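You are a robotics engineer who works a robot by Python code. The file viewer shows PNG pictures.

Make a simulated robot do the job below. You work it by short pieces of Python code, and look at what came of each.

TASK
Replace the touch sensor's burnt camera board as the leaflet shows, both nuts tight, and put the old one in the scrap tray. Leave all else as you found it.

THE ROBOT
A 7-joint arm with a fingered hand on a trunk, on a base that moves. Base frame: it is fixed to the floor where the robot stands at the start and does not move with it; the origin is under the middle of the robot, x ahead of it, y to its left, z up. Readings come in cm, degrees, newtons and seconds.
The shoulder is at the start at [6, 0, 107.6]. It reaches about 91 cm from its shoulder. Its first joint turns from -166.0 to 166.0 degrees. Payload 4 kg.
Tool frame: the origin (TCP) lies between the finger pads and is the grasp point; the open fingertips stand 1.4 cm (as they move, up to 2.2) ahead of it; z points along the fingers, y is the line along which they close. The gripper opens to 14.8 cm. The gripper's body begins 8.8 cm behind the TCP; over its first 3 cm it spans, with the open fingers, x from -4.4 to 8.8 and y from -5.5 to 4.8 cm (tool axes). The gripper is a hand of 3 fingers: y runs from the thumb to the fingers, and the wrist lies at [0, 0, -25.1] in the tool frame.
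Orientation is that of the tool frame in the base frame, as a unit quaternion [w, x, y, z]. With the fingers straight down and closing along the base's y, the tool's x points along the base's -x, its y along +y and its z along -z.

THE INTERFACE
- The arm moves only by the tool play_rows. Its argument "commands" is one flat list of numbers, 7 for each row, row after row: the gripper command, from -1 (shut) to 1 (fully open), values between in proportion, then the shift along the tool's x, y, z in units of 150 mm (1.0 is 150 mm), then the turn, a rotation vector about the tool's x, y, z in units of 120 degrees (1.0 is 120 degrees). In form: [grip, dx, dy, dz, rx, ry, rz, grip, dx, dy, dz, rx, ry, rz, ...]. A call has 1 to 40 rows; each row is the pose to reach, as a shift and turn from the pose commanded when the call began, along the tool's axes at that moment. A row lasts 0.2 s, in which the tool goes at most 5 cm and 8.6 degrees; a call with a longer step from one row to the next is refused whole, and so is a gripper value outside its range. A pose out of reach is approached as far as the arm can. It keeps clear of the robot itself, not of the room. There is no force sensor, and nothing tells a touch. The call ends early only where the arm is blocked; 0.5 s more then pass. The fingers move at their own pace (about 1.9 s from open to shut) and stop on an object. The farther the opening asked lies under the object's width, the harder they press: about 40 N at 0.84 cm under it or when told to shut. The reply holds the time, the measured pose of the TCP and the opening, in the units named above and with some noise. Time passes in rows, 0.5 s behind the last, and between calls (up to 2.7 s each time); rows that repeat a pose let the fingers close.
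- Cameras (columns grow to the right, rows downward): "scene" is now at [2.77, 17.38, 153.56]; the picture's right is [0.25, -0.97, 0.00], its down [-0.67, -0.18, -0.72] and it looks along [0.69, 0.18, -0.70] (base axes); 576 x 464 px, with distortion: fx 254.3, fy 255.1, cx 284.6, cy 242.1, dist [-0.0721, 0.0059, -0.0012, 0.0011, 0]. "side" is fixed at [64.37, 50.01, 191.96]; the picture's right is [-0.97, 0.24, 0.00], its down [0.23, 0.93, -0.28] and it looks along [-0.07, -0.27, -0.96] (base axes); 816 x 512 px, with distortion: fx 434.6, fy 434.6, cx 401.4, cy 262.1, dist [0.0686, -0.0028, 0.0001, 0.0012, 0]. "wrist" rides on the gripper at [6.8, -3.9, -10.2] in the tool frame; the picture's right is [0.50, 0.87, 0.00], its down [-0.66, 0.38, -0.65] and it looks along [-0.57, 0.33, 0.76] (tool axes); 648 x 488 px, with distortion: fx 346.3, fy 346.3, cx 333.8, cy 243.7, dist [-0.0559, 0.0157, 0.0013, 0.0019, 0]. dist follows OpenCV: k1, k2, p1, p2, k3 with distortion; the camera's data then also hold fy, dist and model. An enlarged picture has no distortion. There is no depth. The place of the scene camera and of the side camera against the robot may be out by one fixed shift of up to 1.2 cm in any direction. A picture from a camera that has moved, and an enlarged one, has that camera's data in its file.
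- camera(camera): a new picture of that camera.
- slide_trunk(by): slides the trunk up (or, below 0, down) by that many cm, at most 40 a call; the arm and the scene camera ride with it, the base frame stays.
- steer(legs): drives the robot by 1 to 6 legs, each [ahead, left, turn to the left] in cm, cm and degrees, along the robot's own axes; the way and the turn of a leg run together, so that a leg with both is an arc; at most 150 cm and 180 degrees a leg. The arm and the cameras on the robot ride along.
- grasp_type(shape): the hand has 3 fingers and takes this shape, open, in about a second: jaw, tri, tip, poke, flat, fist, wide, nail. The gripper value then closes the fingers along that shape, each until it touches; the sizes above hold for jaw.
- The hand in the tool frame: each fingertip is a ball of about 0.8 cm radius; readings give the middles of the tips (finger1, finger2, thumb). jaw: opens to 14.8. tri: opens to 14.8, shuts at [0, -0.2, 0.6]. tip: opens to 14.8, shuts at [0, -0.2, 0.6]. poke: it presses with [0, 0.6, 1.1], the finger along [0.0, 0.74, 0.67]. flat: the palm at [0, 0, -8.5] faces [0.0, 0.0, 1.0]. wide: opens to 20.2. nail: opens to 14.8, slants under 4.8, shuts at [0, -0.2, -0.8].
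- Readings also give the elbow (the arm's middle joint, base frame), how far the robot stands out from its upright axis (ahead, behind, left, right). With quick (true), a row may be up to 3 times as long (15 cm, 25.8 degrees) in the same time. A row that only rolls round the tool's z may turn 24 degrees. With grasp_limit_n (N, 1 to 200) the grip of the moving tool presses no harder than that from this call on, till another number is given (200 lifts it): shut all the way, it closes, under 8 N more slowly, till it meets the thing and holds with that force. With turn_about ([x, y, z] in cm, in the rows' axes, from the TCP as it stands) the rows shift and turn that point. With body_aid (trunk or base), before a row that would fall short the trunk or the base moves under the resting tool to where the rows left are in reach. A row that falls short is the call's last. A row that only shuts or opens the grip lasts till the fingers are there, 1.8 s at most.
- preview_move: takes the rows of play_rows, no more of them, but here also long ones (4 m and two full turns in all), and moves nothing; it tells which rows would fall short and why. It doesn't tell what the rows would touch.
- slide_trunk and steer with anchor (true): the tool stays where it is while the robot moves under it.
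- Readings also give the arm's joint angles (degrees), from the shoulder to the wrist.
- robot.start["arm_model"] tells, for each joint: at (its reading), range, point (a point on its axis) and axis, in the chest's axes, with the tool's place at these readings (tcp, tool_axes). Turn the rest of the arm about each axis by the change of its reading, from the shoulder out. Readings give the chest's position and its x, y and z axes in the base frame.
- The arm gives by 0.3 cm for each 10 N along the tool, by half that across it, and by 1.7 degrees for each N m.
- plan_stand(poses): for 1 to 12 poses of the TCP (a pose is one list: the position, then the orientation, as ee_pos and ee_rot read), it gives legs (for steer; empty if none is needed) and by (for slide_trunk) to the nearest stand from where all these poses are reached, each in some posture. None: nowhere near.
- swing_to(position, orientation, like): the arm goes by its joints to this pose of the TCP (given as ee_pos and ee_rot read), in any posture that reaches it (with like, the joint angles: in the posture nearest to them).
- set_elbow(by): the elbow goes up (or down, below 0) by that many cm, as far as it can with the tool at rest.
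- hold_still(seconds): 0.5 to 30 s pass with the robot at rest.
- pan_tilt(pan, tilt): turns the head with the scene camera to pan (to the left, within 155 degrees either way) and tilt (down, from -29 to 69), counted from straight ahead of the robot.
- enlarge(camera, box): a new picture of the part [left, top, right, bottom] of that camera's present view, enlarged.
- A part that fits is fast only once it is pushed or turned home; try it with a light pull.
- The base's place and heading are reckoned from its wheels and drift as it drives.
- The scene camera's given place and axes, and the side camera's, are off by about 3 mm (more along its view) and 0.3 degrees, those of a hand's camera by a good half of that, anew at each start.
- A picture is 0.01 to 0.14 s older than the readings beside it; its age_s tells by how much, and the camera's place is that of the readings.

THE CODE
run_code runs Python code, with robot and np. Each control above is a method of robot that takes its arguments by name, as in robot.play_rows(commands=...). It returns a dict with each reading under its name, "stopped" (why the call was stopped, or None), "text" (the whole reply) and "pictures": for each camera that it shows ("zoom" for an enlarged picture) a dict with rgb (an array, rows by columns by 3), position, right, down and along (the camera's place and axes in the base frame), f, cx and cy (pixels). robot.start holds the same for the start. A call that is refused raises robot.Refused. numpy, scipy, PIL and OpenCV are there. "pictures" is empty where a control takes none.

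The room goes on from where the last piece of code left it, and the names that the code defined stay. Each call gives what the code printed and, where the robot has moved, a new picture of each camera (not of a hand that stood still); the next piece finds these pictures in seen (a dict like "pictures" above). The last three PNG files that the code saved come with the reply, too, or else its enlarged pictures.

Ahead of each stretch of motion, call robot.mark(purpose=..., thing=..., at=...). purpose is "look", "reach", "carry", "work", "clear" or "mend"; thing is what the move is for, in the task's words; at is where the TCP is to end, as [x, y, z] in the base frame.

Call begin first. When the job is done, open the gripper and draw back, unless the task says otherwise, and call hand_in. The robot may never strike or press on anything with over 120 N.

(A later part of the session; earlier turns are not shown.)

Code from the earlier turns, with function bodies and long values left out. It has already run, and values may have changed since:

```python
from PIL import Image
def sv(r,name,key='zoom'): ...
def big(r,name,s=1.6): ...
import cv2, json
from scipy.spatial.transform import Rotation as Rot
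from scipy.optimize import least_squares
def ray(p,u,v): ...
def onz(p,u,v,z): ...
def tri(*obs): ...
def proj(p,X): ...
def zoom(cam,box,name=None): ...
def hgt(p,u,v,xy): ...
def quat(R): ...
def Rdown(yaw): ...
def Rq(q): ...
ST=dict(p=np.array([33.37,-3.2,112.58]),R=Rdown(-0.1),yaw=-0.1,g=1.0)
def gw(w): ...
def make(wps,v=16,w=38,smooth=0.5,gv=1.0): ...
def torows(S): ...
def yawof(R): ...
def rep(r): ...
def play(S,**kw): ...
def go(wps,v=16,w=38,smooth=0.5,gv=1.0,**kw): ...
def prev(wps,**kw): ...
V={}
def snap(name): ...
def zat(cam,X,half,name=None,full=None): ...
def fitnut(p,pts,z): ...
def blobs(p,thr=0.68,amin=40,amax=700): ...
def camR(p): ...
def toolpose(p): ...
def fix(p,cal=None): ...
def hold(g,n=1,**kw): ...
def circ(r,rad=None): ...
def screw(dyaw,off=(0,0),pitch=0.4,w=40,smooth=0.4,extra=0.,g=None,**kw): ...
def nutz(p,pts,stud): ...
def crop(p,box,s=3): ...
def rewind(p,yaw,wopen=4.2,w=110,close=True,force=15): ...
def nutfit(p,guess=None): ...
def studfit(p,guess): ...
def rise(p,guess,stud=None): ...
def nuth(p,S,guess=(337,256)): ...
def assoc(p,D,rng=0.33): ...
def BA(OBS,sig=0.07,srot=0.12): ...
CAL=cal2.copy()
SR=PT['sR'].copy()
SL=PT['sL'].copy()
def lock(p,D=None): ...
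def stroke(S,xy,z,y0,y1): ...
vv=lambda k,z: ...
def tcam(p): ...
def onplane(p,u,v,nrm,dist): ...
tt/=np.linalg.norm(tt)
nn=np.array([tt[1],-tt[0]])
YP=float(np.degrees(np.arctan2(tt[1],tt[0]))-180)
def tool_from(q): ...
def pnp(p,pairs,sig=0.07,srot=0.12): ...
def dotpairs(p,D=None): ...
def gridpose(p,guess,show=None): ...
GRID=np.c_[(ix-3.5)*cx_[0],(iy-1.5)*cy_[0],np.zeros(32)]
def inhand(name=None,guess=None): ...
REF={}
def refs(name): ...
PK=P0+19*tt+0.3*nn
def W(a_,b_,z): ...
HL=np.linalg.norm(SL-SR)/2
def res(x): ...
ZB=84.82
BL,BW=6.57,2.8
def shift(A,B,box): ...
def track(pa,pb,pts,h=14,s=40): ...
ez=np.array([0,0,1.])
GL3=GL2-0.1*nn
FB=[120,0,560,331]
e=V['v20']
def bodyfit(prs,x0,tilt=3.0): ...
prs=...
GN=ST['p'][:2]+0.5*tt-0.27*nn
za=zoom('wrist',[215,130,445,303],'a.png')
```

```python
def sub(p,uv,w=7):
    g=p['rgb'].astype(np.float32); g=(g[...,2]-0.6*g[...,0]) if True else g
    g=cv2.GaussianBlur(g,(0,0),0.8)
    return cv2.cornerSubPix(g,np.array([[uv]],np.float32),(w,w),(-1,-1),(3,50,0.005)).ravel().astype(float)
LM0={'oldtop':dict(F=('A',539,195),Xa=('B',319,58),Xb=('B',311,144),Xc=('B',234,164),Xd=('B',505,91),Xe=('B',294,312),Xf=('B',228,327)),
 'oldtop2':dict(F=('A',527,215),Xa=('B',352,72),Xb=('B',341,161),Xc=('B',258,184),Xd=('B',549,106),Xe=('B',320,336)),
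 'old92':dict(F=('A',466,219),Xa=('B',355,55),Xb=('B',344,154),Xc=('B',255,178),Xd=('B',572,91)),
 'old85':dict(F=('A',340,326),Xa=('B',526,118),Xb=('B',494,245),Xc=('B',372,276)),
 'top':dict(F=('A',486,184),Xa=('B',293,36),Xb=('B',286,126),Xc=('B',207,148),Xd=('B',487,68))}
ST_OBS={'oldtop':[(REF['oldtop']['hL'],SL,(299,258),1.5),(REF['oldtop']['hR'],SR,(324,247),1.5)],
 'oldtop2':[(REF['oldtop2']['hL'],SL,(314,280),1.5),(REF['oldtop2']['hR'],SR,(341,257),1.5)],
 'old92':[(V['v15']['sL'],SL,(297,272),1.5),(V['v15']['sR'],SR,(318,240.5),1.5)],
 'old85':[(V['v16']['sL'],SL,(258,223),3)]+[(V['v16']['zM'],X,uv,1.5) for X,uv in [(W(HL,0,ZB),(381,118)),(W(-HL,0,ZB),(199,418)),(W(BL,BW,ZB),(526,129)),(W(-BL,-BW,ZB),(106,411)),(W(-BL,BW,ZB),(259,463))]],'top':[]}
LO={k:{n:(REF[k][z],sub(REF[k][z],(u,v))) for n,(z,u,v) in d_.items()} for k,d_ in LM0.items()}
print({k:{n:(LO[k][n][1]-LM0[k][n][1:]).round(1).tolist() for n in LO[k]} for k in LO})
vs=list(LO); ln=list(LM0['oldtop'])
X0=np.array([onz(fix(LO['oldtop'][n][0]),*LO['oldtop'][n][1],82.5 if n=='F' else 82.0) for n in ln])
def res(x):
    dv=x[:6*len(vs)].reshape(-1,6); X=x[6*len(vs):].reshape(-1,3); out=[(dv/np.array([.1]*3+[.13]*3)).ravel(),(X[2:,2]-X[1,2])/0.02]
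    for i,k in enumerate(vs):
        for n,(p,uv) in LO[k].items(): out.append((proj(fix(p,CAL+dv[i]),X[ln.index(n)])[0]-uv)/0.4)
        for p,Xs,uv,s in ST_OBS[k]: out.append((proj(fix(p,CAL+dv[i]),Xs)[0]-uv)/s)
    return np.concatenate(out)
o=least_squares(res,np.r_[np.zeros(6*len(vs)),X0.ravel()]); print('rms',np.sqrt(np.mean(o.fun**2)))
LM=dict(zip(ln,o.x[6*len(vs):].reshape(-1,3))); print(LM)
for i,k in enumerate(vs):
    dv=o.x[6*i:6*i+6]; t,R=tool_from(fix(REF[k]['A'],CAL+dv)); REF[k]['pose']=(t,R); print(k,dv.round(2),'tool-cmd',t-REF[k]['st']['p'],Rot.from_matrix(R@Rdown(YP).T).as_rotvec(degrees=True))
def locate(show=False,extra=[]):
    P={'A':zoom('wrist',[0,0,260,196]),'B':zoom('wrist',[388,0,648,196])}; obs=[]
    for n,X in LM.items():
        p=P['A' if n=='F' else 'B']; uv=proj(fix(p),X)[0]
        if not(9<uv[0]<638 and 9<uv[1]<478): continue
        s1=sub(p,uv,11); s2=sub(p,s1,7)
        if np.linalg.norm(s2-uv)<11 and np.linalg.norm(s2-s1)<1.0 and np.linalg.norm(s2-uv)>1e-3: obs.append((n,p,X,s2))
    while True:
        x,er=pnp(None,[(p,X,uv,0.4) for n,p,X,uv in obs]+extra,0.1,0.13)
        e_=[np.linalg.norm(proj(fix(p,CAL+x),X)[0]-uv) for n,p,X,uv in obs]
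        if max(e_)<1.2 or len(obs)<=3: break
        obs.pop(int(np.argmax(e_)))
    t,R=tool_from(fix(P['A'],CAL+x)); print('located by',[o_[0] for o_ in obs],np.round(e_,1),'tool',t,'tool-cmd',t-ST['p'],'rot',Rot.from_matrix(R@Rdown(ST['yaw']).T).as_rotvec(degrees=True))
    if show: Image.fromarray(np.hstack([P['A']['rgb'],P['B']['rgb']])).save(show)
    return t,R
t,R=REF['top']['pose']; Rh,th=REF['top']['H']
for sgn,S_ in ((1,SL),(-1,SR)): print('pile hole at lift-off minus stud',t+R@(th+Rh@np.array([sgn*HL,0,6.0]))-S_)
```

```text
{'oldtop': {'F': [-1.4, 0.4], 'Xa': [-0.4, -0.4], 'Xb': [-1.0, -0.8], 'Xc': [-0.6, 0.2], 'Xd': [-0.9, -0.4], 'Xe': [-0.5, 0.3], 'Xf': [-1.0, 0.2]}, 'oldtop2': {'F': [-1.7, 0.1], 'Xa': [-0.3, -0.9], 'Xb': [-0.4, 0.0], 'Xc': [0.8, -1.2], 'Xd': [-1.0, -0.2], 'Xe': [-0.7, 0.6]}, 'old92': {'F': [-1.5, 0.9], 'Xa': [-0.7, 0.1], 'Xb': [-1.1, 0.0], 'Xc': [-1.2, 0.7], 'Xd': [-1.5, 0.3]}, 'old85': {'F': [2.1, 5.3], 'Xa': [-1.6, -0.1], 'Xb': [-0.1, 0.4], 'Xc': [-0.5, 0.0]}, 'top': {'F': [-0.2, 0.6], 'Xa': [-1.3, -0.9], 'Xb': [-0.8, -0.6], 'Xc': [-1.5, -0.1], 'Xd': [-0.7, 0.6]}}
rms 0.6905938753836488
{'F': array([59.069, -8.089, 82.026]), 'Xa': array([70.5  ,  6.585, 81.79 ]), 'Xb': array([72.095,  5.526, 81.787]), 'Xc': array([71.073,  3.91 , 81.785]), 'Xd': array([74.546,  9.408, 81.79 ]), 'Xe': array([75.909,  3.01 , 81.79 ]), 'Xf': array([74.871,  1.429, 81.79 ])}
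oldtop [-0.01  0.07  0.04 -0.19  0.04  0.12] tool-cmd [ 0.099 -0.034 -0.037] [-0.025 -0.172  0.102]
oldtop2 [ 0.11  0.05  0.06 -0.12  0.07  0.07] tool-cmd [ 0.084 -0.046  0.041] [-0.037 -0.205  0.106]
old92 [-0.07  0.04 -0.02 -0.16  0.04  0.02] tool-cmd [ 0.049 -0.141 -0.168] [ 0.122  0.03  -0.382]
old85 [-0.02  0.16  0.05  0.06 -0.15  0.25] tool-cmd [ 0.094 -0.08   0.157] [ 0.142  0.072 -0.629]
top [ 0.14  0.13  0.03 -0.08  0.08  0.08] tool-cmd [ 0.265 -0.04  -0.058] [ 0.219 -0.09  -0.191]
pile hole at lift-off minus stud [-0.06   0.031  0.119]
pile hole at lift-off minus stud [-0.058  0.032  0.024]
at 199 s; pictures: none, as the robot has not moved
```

```python
r=hold(-1,7,grasp_limit_n=5.5)
l0=zoom('wrist',[215,130,445,303])
robot.mark(purpose='carry',thing='new camera board: onto the studs, lens up',at=[*map(float,GL3),84.9])
r=go([dict(dz=2.2,v=4),dict(p=W(35,5.5,93),v=13),dict(p=W(25,6.2,96)),dict(p=W(11,6.0,96.4),yaw=YP),dict(p=[*GL3,96.4],v=13),dict(p=[*GL3,95.4],v=4)],v=17,smooth=0.6)
l1=zoom('wrist',[215,130,445,303],'a.png')
pts=[(325,312),(380,112),(230,330),(122,331),(60,153),(590,153),(325,385)]
print(track(l0,l1,pts,h=20,s=20)-np.c_[pts,np.zeros(len(pts))])
t,R=locate()
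nb=dict(zM=zoom('wrist',FB,'b.png'),hL=zoom('wrist',[365,55,475,138]),hR=zoom('wrist',[215,260,325,343])); Image.fromarray(np.hstack([nb['hL']['rgb'],nb['hR']['rgb']])).save('c.png')
```

```text
t 200.9 pos [60.57, 35.29, 84.11] err [ 0.261 -0.106  0.11 ] yaw -77.1 roterr [ 0.07  0.09 -0.01] w 1.62 j [-22.7, 59.4, 1.7, 74.1, -1.9, 46.5, 11.7] elb [36.74, 24.46, 129.07] chestz 114.8  
   tips [[1.24, 0.7, -0.93], [-1.28, 0.73, -0.82], [0.03, -1.6, -0.9]]
t 205.9 pos [65.69, -4.68, 95.41] err [ 0.018 -0.133  0.01 ] yaw -77.2 roterr [-0.16 -0.02 -0.31] w 1.5 j [17.2, 54.0, 1.4, 62.4, -1.4, 63.5, -28.5] elb [36.29, 3.78, 131.87] chestz 114.8  
   tips [[1.24, 0.7, -0.93], [-1.28, 0.77, -0.86], [-0.05, -1.59, -0.78]]
[[ 0.548 -3.418  0.879]
 [-0.265 -3.37   0.986]
 [ 1.031 -5.801  0.954]
 [ 2.377 -7.543  0.878]
 [ 0.533 -0.789  0.869]
 [-1.289  0.176  0.983]
 [ 0.119 -7.572  0.957]]
located by ['F', 'Xa', 'Xb', 'Xc', 'Xd', 'Xe'] [0.1 0.1 0.1 0.2 0.3 0.6] tool [65.881 -4.687 95.43 ] tool-cmd [ 0.209 -0.14   0.03 ] rot [-0.197 -0.001 -0.318]
at 206 s; pictures: scene, wrist, side, a.png, b.png, c.png
```

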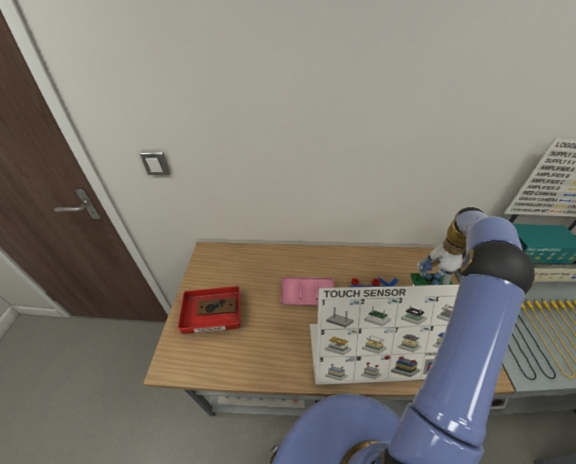

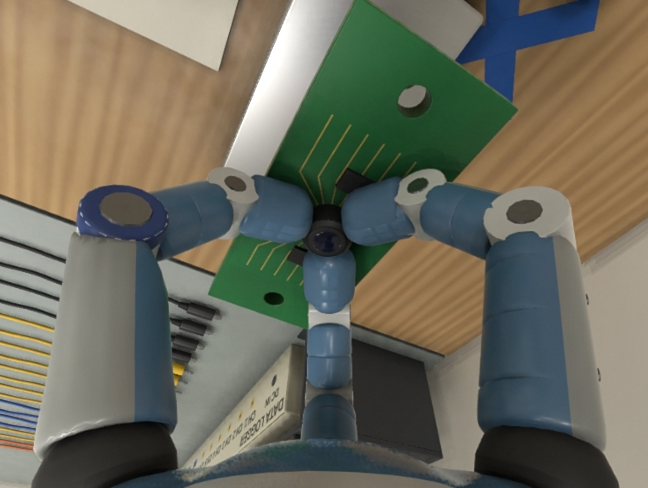

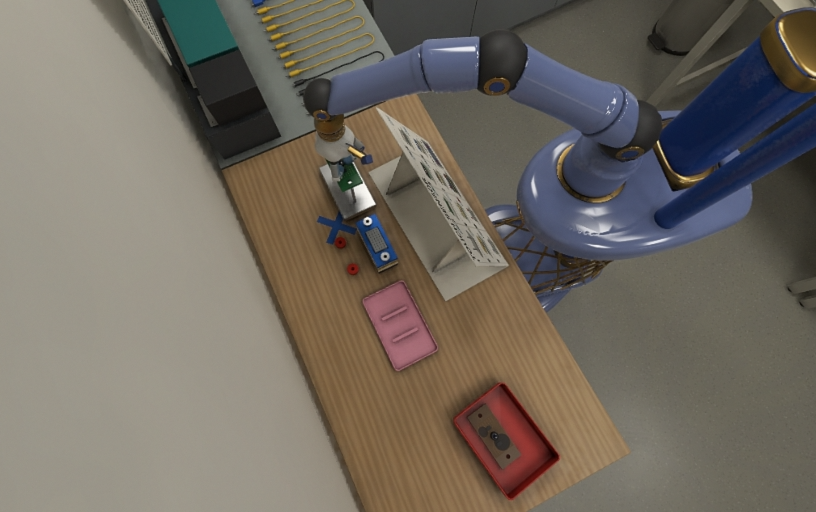

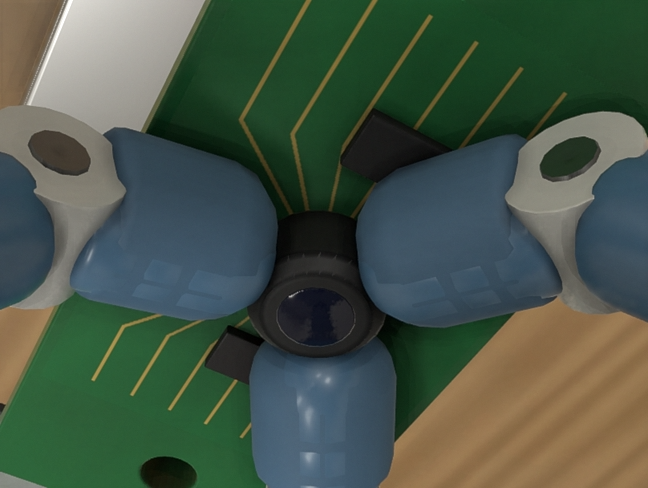

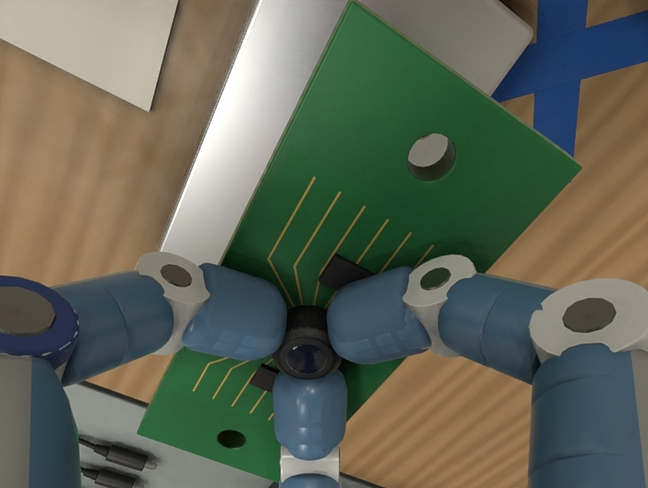

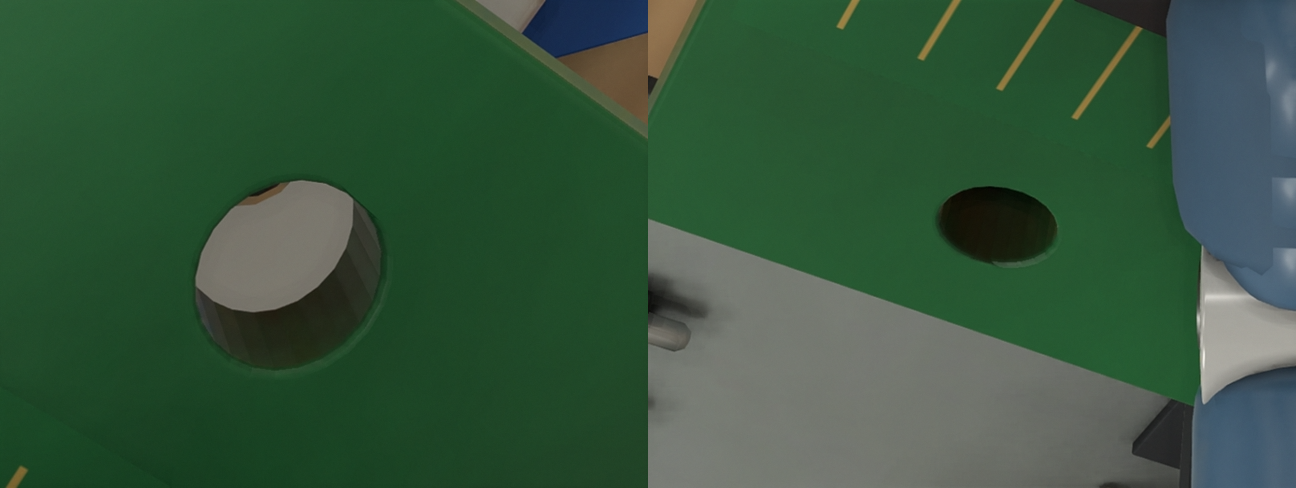

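```python
prs=[(nb['hL'],(HL,0,0),(289,275),1.5),(nb['hR'],(-HL,0,0),(997.5-648,225),1.5),(nb['zM'],(-BL,-BW,0),(138,434),1.5),(nb['zM'],(BL,BW,0),(581,168),1.5),(nb['zM'],(BL,-BW,0),(353,2),1.5),(l1,(0,0,-1.0),(316,317),2)]
xb=bodyfit(prs,[0,0,0.1,0,0,0],3)
def holes(xb,t,R,zz=0.8):
    out=[]
    for sgn,S_ in ((1,SL),(-1,SR)):
        h=t+R@(xb[:3]+Rot.from_rotvec(xb[3:],degrees=True).apply([sgn*HL,0,zz]))-S_; out.append([h[:2]@tt,h[:2]@nn,h[2]])
    out=np.array(out); print('hole minus stud (along, across, up) L,R\n',out); return out
hh=holes(xb,t,R)
```

```text
pose [ 0.039 -0.101  0.121  0.13   1.352 -0.572] rms 0.96
hole minus stud (along, across, up) L,R
 [[-0.18   0.076  0.913]
 [-0.178  0.121  0.708]]
at 206 s; pictures: none, as the robot has not moved
```

```python
GI=ST['p'][:2]+0.18*tt-0.10*nn
r=go([dict(p=[*GI,94.95],T=0.2)],smooth=0.2)
t,R=locate()
nb2=dict(zM=zoom('wrist',FB),hL=zoom('wrist',[365,55,475,138]),hR=zoom('wrist',[215,260,325,343])); l2=zoom('wrist',[215,130,445,303])
print(track(l1,l2,pts,h=20,s=20)-np.c_[pts,np.zeros(len(pts))])
Image.fromarray(np.hstack([nb2['hL']['rgb'],nb2['hR']['rgb']])).save('c.png')
hh=holes(xb,t,R)
```

```text
t 206.6 pos [65.51, -4.47, 94.97] err [-0.025 -0.077  0.02 ] yaw -77.2 roterr [-0.14 -0.18 -0.31] w 1.47 j [17.1, 53.8, 1.3, 63.7, -1.5, 62.4, -28.4] elb [36.27, 3.78, 131.61] chestz 114.8  
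   tips [[1.24, 0.77, -0.77], [-1.28, 0.77, -0.86], [-0.05, -1.59, -0.78]]
located by ['F', 'Xa', 'Xb', 'Xc', 'Xd', 'Xe'] [0.  0.1 0.1 0.1 0.1 0.1] tool [65.645 -4.416 94.976] tool-cmd [ 0.111 -0.023  0.026] rot [-0.321 -0.159 -0.322]
[[-1.906 -0.42   0.918]
 [-0.057 -3.025  0.993]
 [-0.595  2.22   0.97 ]
 [-2.034  4.846  0.99 ]
 [ 1.04   0.951  0.994]
 [ 2.18  -1.223  0.993]
 [ 0.955 -0.029  0.987]]
hole minus stud (along, across, up) L,R
 [[ 0.134 -0.092  0.445]
 [ 0.136 -0.047  0.269]]
at 207 s; pictures: scene, wrist, side, c.png
```

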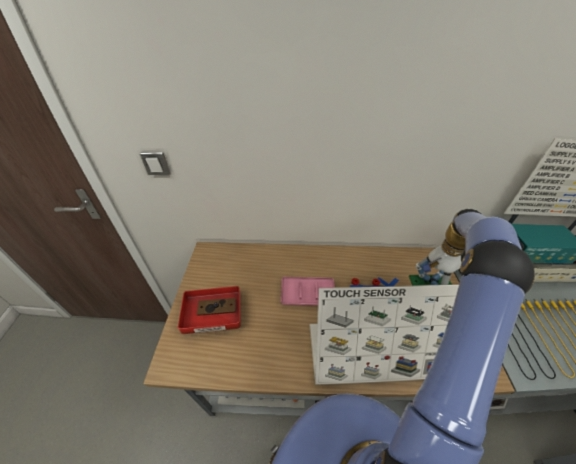

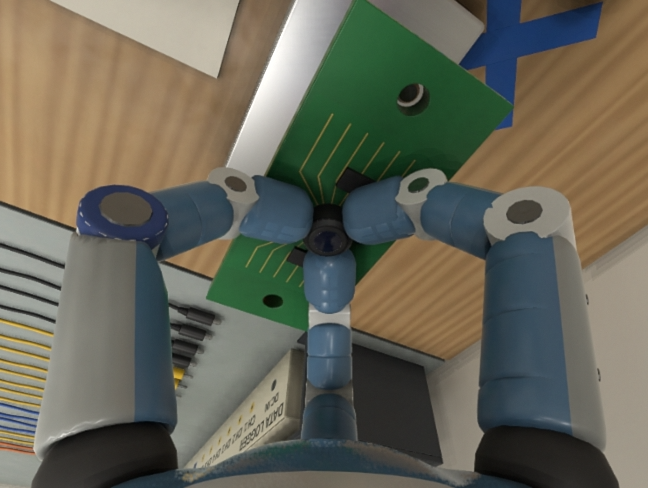

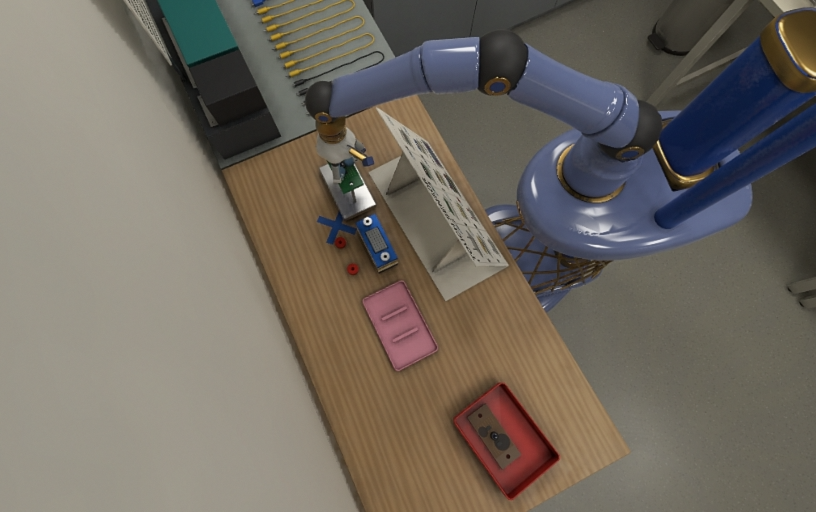

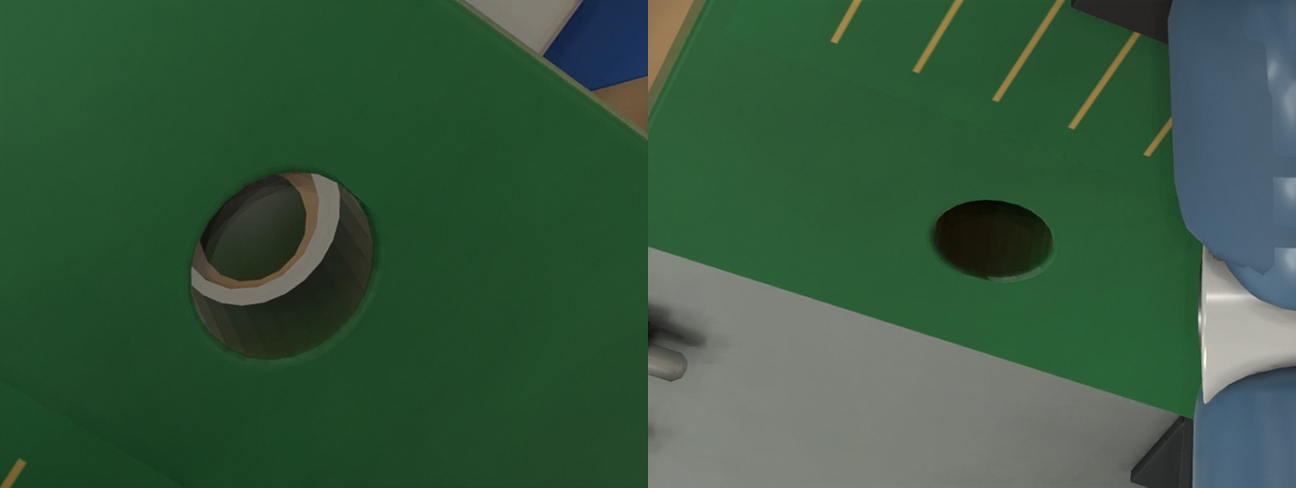

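```python
T=track(nb['zM'],nb2['zM'],[(138,434),(581,168),(353,12)],h=10,s=15); print(T)
prs=[(nb2['hL'],(HL,0,0),(282,265),1.5),(nb2['hR'],(-HL,0,0),(344,239),1.5),(nb2['zM'],(-BL,-BW,0),T[0,:2],1.5),(nb2['zM'],(BL,BW,0),T[1,:2],1.5),(nb2['zM'],(BL,-BW,0),T[2,:2]-[0,10],1.5),(l2,(0,0,-1.0),(314.1,316.6),2)]
xb=bodyfit(prs,[0,0,0.1,0,0,0],3); hh=holes(xb,t,R)
print('stud L predicted at',proj(tcam(nb2['hL']),R.T@(SL-t)),'seen (255,227)')
Image.fromarray(nb2['zM']['rgb']).save('a.png'); zoom('side',[320,150,375,205],'b.png')
```

```text
[[135.    439.993   0.994]
 [576.    183.      0.71 ]
 [352.394  12.478   0.807]]
pose [ 0.001 -0.093  0.172 -3.033 -0.716 -0.252] rms 3.19
hole minus stud (along, across, up) L,R
 [[ 0.068 -0.01   0.208]
 [ 0.069 -0.026  0.408]]
stud L predicted at [[250.209 226.809]] seen (255,227)
at 207 s; pictures: a.png, b.png
```

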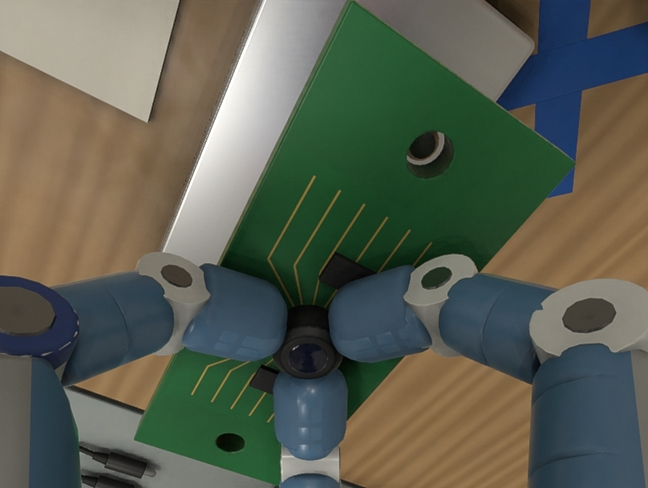

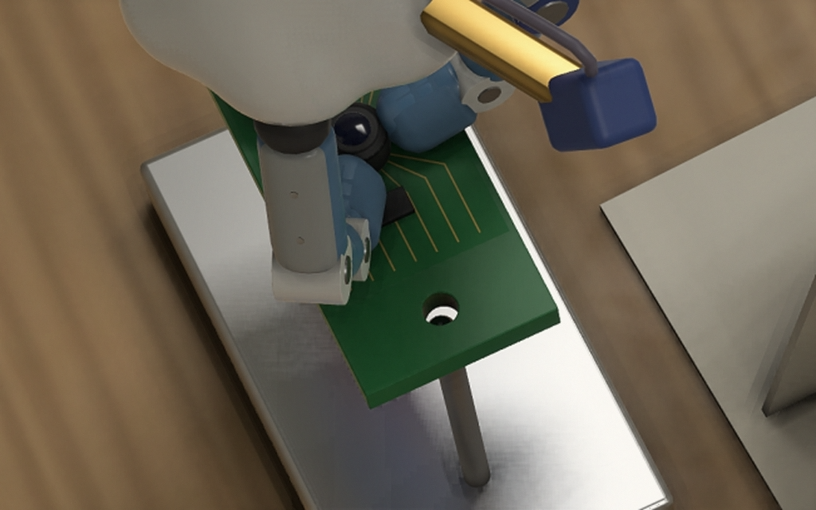

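```python
prs[3]=(nb2['zM'],(BL,BW,0),(575,160.5),1.5)
xb=bodyfit(prs,[0,0,0.1,0,0,0],3); hh=holes(xb,t,R); m=hh.mean(0)
assert abs(m[0])<0.2 and abs(m[1])<0.2
GI=ST['p'][:2]-0.6*(m[0]*tt+m[1]*nn)
r=go([dict(p=[*GI,94.75],T=0.2),dict(p=[*GI,93.3],v=2)],smooth=0.2)
zoom('wrist',FB,'a.png'); t,R=locate(); zoom('side',[320,150,375,205],'b.png')
```

```text
pose [ 0.036 -0.124  0.109  2.073 -0.154 -0.544] rms 1.31
hole minus stud (along, across, up) L,R
 [[ 0.112 -0.14   0.321]
 [ 0.112 -0.099  0.417]]
t 208.2 pos [65.83, -4.62, 93.44] err [ 0.21  -0.177  0.14 ] yaw -77.2 roterr [-0.16 -0.02 -0.31] w 1.46 j [17.1, 55.6, 1.3, 63.2, -1.5, 61.1, -28.4] elb [36.65, 3.67, 130.98] chestz 114.8  
   tips [[1.2, 0.66, -0.8], [-1.28, 0.77, -0.86], [-0.05, -1.59, -0.78]]
located by ['F', 'Xa', 'Xb', 'Xc', 'Xd', 'Xe', 'Xf'] [0.1 0.1 0.1 0.2 0.1 0.  0.2] tool [65.864 -4.531 93.366] tool-cmd [ 0.245 -0.088  0.066] rot [-0.287 -0.136 -0.319]
at 208 s; pictures: scene, wrist, side, a.png, b.png
```

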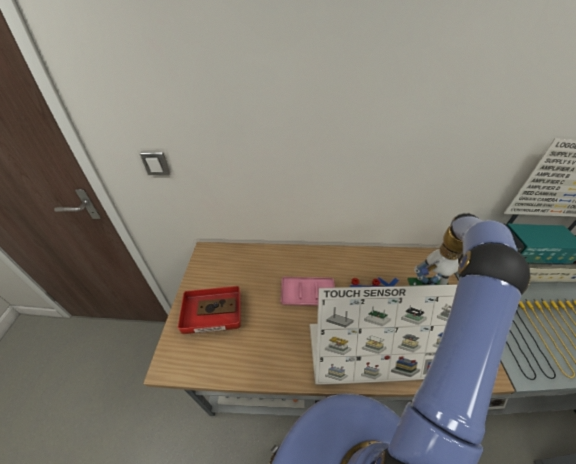

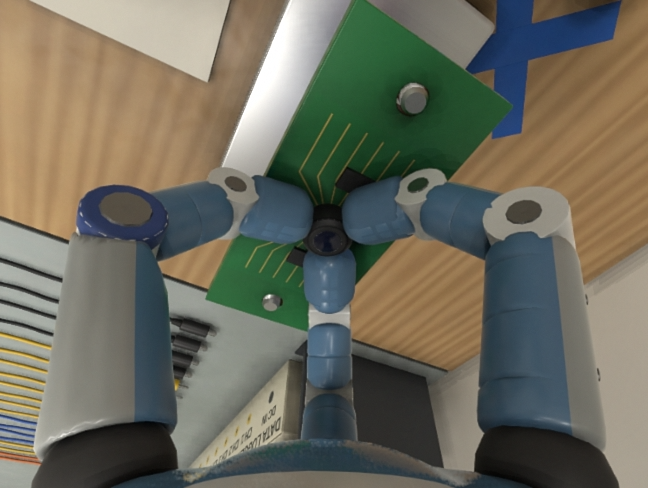

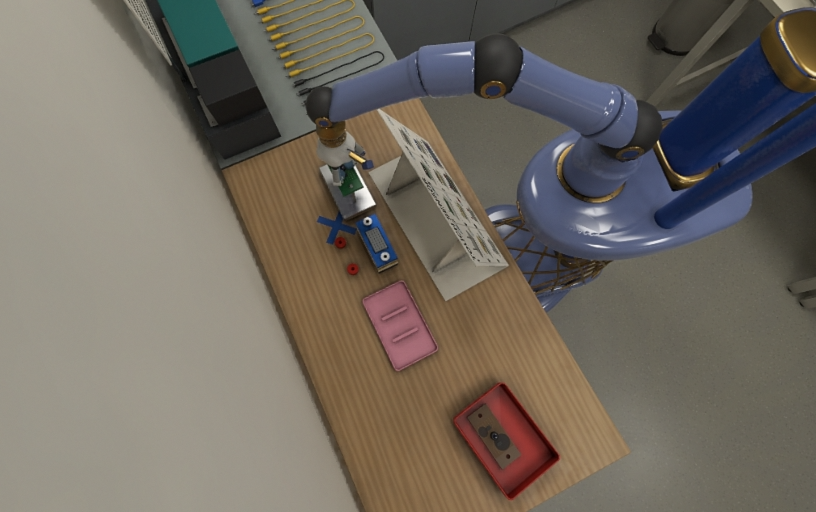

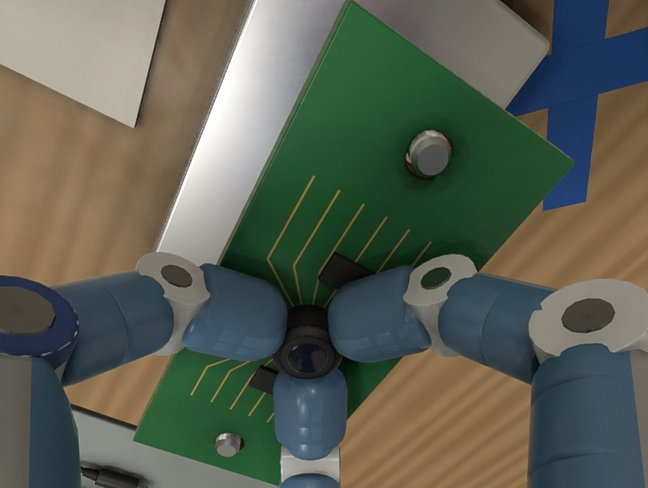

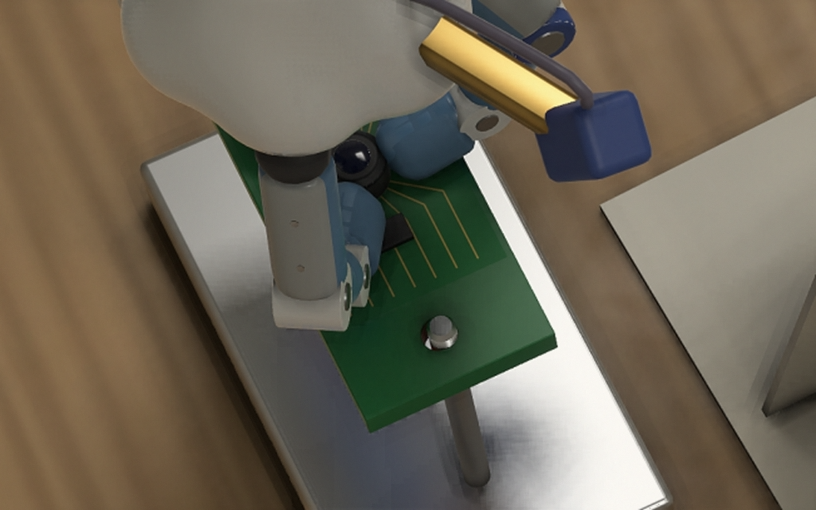

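```python
GI=GI-0.06*nn
S=make([dict(p=[*GI,85.8],v=5.5),dict(p=[*GI,84.75],v=2.5)],smooth=0.3)
r=play(S); zoom('wrist',FB,'a.png')
robot.mark(purpose='clear',thing='new camera board',at=[*map(float,GI),96.0])
r=play([np.r_[ST['p'],YP,gw(3.2)]],grasp_limit_n=15)
zoom('wrist',FB,'b.png'); q=zoom('side',[280,140,416,225],'c.png')
```

```text
t 210.6 pos [65.58, -4.43, 85.07] err [0.019 0.026 0.32 ] yaw -77.2 roterr [-0.14 -0.18 -0.31] w 1.47 j [17.1, 63.5, 1.2, 63.5, -1.6, 52.9, -28.3] elb [38.78, 3.08, 126.62] chestz 114.81  
   tips [[1.2, 0.66, -0.8], [-1.28, 0.77, -0.86], [0.02, -1.56, -0.9]]
t 212.1 pos [65.7, -4.55, 85.1] err [ 0.139 -0.094  0.35 ] yaw -77.2 roterr [-0.23 -0.11 -0.31] w 3.78 j [17.0, 63.5, 1.2, 63.3, -1.6, 53.0, -28.2] elb [38.78, 3.16, 126.52] chestz 114.8  
   tips [[2.3, 1.29, -0.78], [-2.26, 1.31, -0.78], [0.07, -2.94, -0.76]]
at 212 s; pictures: scene, wrist, side, a.png, b.png, c.png
```

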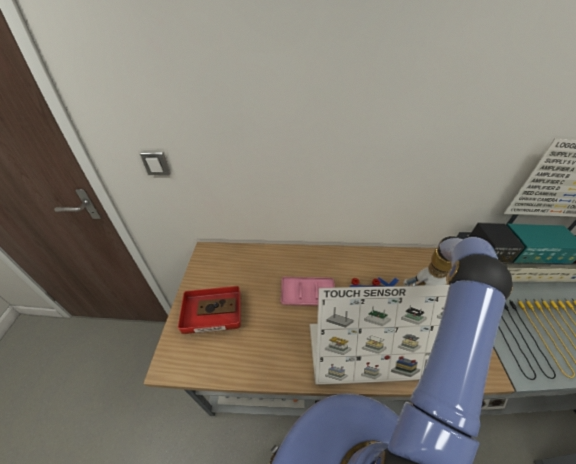

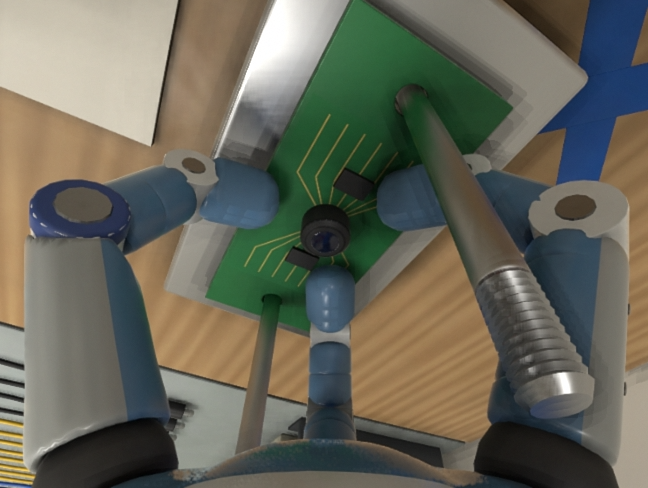

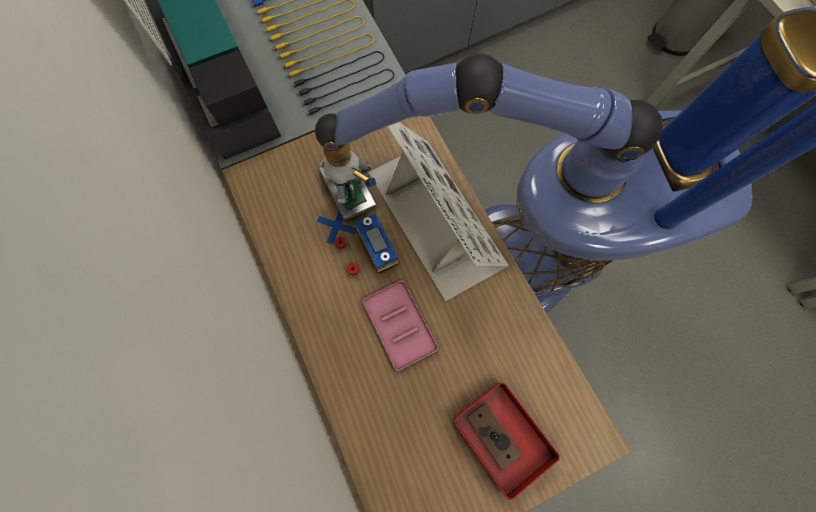

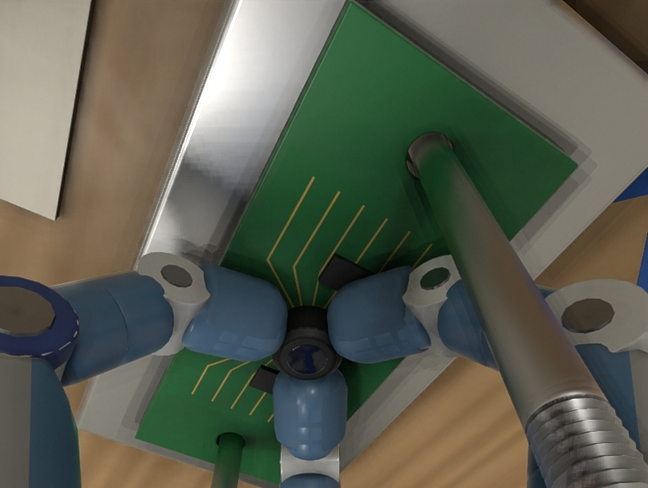

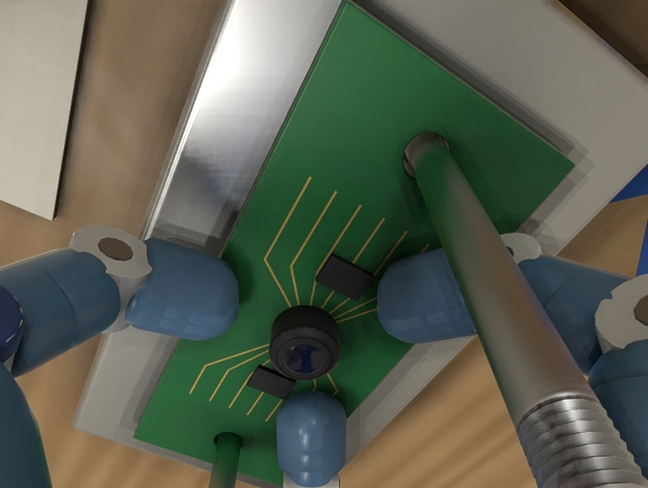

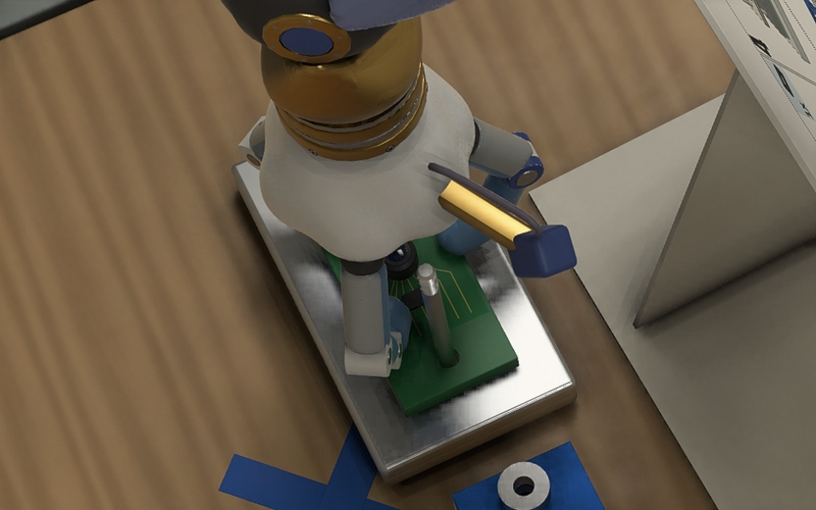

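```python
GP=PK+0.08*tt-0.31*nn
robot.mark(purpose='reach',thing='pile of plates with the collars',at=[*map(float,GP),83.4])
r=go([dict(p=[*GI,95.5],v=9),dict(p=[*(GI+2*tt),96.6],g=gw(5)),dict(p=[*(GP-3*tt),96.3],g=gw(10)),dict(p=[*(GP+0.25*nn),93.0],g=gw(12.5))],v=14,smooth=0.5,gv=1.0)
r=robot.grasp_type(shape='jaw'); ST['g']=1.0; print(r['grip_width'],r['fingertips'],r['ee_pos'])
p=zoom('wrist',[170,20,470,246],'a.png')
Rg,tg,n_,e_=gridpose(tcam(p),(np.eye(3),np.array([0.03,-1.43,93.0-88.65]))); print(tg,Rot.from_matrix(Rg).as_rotvec(degrees=True),n_,e_)
V['newon']=zoom('side',[280,140,416,225],'c.png')
```

```text
t 216.0 pos [62.65, 14.37, 92.99] err [-0.072 -0.085 -0.01 ] yaw -77.2 roterr [-0.16 -0.02 -0.31] w 11.24 j [-0.8, 46.2, 1.9, 82.7, -2.1, 51.1, -9.3] elb [35.13, 12.81, 135.41] chestz 114.8  
   tips [[5.78, 3.35, 0.63], [-5.79, 3.35, 0.59], [0.03, -6.78, 0.6]]
14.72 [[7.11, 4.11, 0.62], [-7.06, 4.1, 0.62], [0.07, -8.19, 0.6]] [62.66, 14.36, 93.01]
[-0.01  -1.31   4.436] [-0.02   0.275  0.082] 32 0.07948100215918698
at 217 s; pictures: scene, wrist, side, a.png, c.png
```

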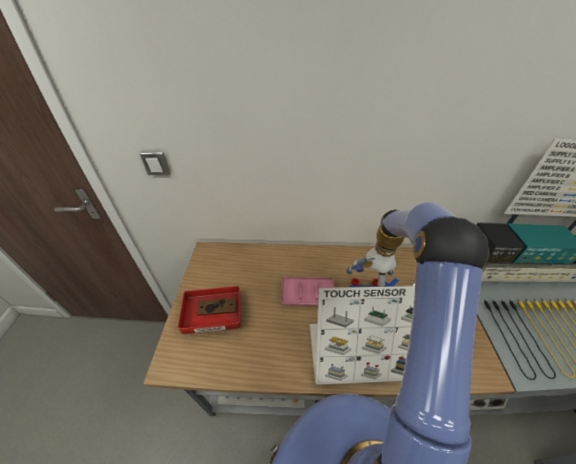

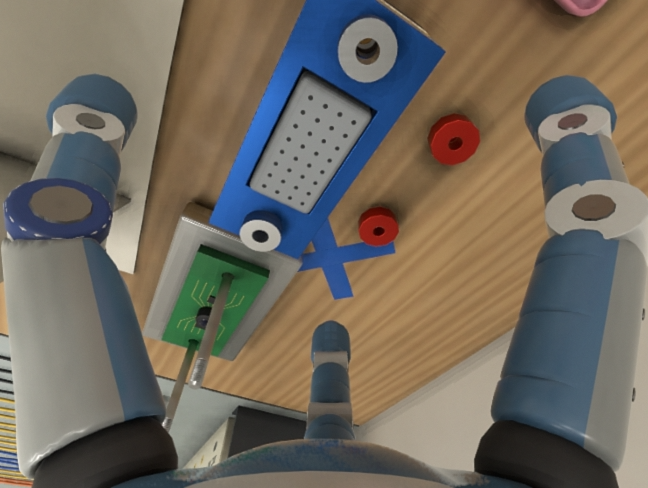

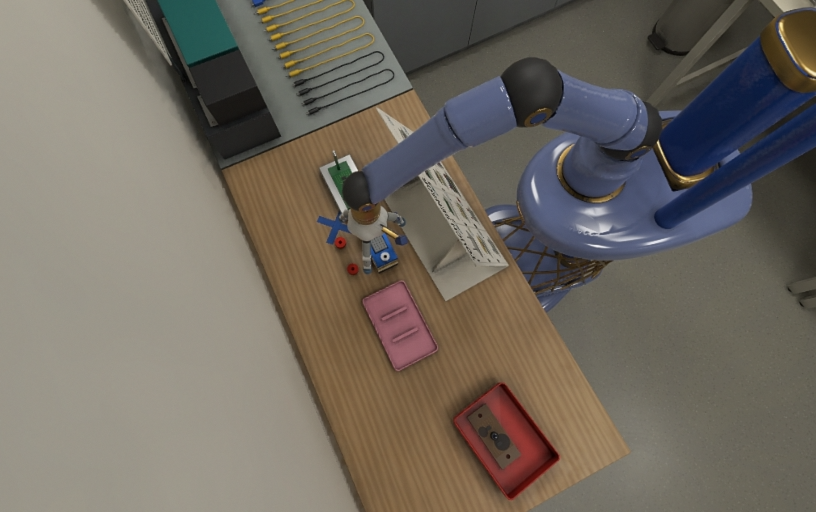

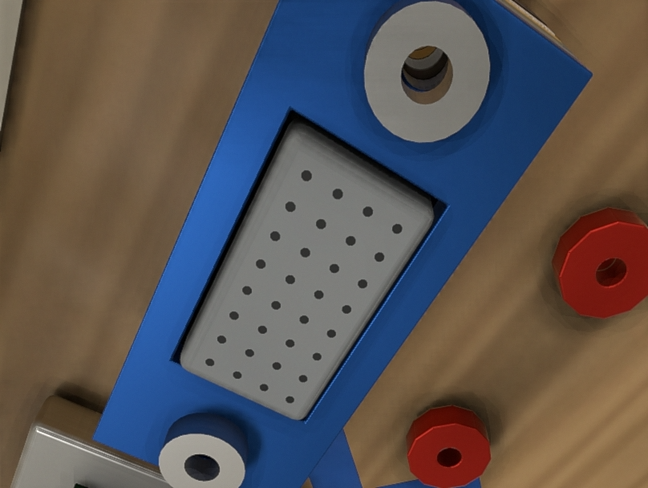

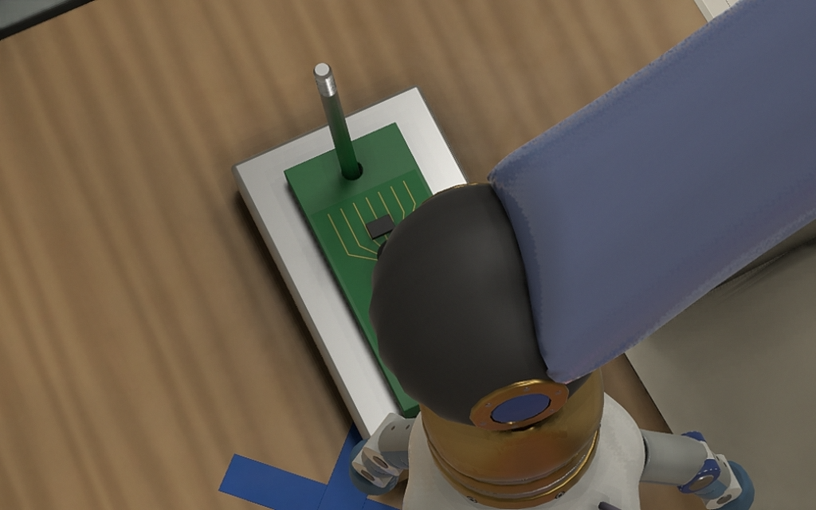

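```python
cl=zoom('wrist',[313,8,423,91]); cr=zoom('wrist',[206,192,314,273]); Image.fromarray(np.hstack([cl['rgb'],cr['rgb']])).save('a.png')
def ring(p,Rg,tg,a0,zt=-0.25,rad=1.09):
    """centre of a collar's top face in the pile's frame, by fitting its outline"""
    from scipy.ndimage import map_coordinates
    from scipy.optimize import minimize
    q=tcam(p); g=cv2.GaussianBlur(p['rgb'].astype(np.float32),(0,0),1.0); E=np.minimum(np.sqrt(sum(cv2.Sobel(g[...,i],cv2.CV_32F,1,0)**2+cv2.Sobel(g[...,i],cv2.CV_32F,0,1)**2 for i in range(3))),120)
    an=np.linspace(0,2*np.pi,90,endpoint=False)
    def cost(x,Ei):
        c=0
        for r_,w_ in ((rad,1),(0.453,0.5)):
            uv=proj(q,np.c_[x[0]+r_*np.cos(an),x[1]+r_*np.sin(an),np.full(90,x[2])]@Rg.T+tg); c-=w_*map_coordinates(Ei,[uv[:,1],uv[:,0]],order=1).mean()
        return c
    x=np.array([a0,0,zt])
    for sg in (8,3,0.8):
        Eb=cv2.GaussianBlur(E,(0,0),sg); x[:2]=minimize(lambda y:cost([*y,zt],Eb),x[:2],method='Nelder-Mead',options=dict(initial_simplex=x[:2]+np.array([[0,0],[.04,0],[0,.04]]))).x
    return x[:2]-[a0,0],-cost(x,E)
q13=V['v13']; R13,t13,_,_=gridpose(tcam(q13['zG']),(np.eye(3),np.array([0,-1.37,3.86])))
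for zt in (-0.2,-0.3,-0.4,-0.5):
    print(zt,'on studs',ring(q13['zL'],R13,t13,HL,zt),ring(q13['zR'],R13,t13,-HL,zt),'now',ring(cl,Rg,tg,HL,zt),ring(cr,Rg,tg,-HL,zt))
```

```text
-0.2 on studs (array([-0.007,  0.031]), np.float32(91.57222)) (array([-0.136,  0.044]), np.float32(123.616844)) now (array([-0.108,  0.002]), np.float32(91.56465)) (array([-0.185, -0.01 ]), np.float32(136.45525))
-0.3 on studs (array([-0.01,  0.02]), np.float32(119.13182)) (array([-0.06 ,  0.021]), np.float32(147.7969)) now (array([-0.08 , -0.027]), np.float32(123.44025)) (array([-0.1  , -0.029]), np.float32(173.28996))
-0.4 on studs (array([-0.   ,  0.004]), np.float32(157.14409)) (array([0.026, 0.004]), np.float32(158.12337)) now (array([-0.066, -0.047]), np.float32(176.89244)) (array([-0.014, -0.046]), np.float32(179.7792))
-0.5 on studs (array([ 0.011, -0.014]), np.float32(159.26706)) (array([ 0.114, -0.013]), np.float32(159.06464)) now (array([-0.054, -0.064]), np.float32(180.0)) (array([ 0.074, -0.064]), np.float32(179.91544))
at 217 s; pictures: a.png
```

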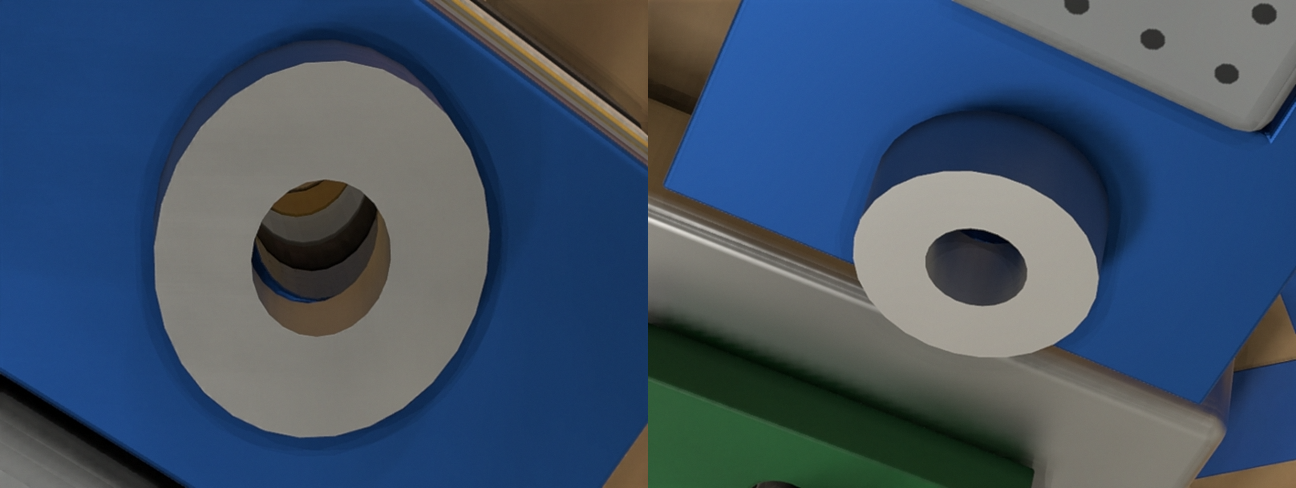

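```python
GP2=ST['p'][:2]-0.12*nn
r=go([dict(p=[*(GP2+0.15*nn),88.5],g=gw(11.2),v=7),dict(p=[*(GP2+0.15*nn),85.0],g=gw(10.4),v=7),dict(p=[*GP2,83.3],g=gw(9.6),v=3.5)],smooth=0.4,grasp_limit_n=15)
def gridpose(p,guess,show=None):
    B=blobs(p,thr=0.8,amin=25,amax=900); R,t=guess
    best=(-1,None)
    for dx in np.arange(-0.3,0.31,0.05):
        for dy in np.arange(-0.3,0.31,0.05):
            for dz in (-0.3,-0.15,0,0.15,0.3):
                dd=np.linalg.norm(B[:,None]-proj(p,(GRID+[dx,dy,dz])@R.T+t)[None],axis=2); sc=np.exp(-(dd.min(1)/4)**2).sum()
                if sc>best[0]: best=(sc,dx,dy,dz)
    x=np.array([*best[1:],0,0,0.])+1e-2
    f=lambda x,G: (Rot.from_rotvec(x[3:],degrees=True).apply(G)+x[:3])@R.T+t
    for tol in (10,4,2):
        dd=np.linalg.norm(B[:,None]-proj(p,f(x,GRID))[None],axis=2); ok=dd.min(1)<tol; i=dd.argmin(1)[ok]
        o=least_squares(lambda x:(proj(p,f(x,GRID[i]))-B[ok]).ravel(),x,method='lm'); x=o.x
    return R@Rot.from_rotvec(x[3:],degrees=True).as_matrix(),t+R@x[:3],int(ok.sum()),float(np.sqrt(np.mean(o.fun**2)))
K0=inhand(None,(np.eye(3),np.array([0,-1.2,-5.15])))
r=hold(-1,8,grasp_limit_n=15)
K1=inhand('b.png',K0); zat('side',[*PK,85],68,'c.png')
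```

```text
t 219.6 pos [62.67, 14.3, 83.55] err [ 0.065 -0.128  0.25 ] yaw -77.2 roterr [-0.14 -0.18 -0.47] w 8.94 j [-0.8, 56.5, 1.7, 82.0, -2.3, 41.4, -9.3] elb [38.32, 13.02, 130.53] chestz 114.81  
   tips [[4.39, 2.46, 0.58], [-4.38, 2.53, 0.53], [0.01, -5.4, 0.54]]
pile in tool [-0.035 -1.298 -5.044] rot [0.145 0.189 0.103] 30 0.07
t 222.9 pos [62.71, 14.28, 83.54] err [ 0.105 -0.148  0.24 ] yaw -77.2 roterr [-0.21 -0.27 -0.22] w 7.2 j [-1.0, 56.5, 1.6, 82.0, -2.4, 41.3, -9.1] elb [38.27, 13.26, 130.41] chestz 114.8  
   tips [[3.48, 2.05, 0.66], [-3.15, 2.01, 0.63], [0.03, -4.77, 0.65]]
pile in tool [ 0.    -1.417 -5.046] rot [0.172 0.396 0.514] 27 0.07
at 223 s; pictures: scene, wrist, side, b.png, c.png
```

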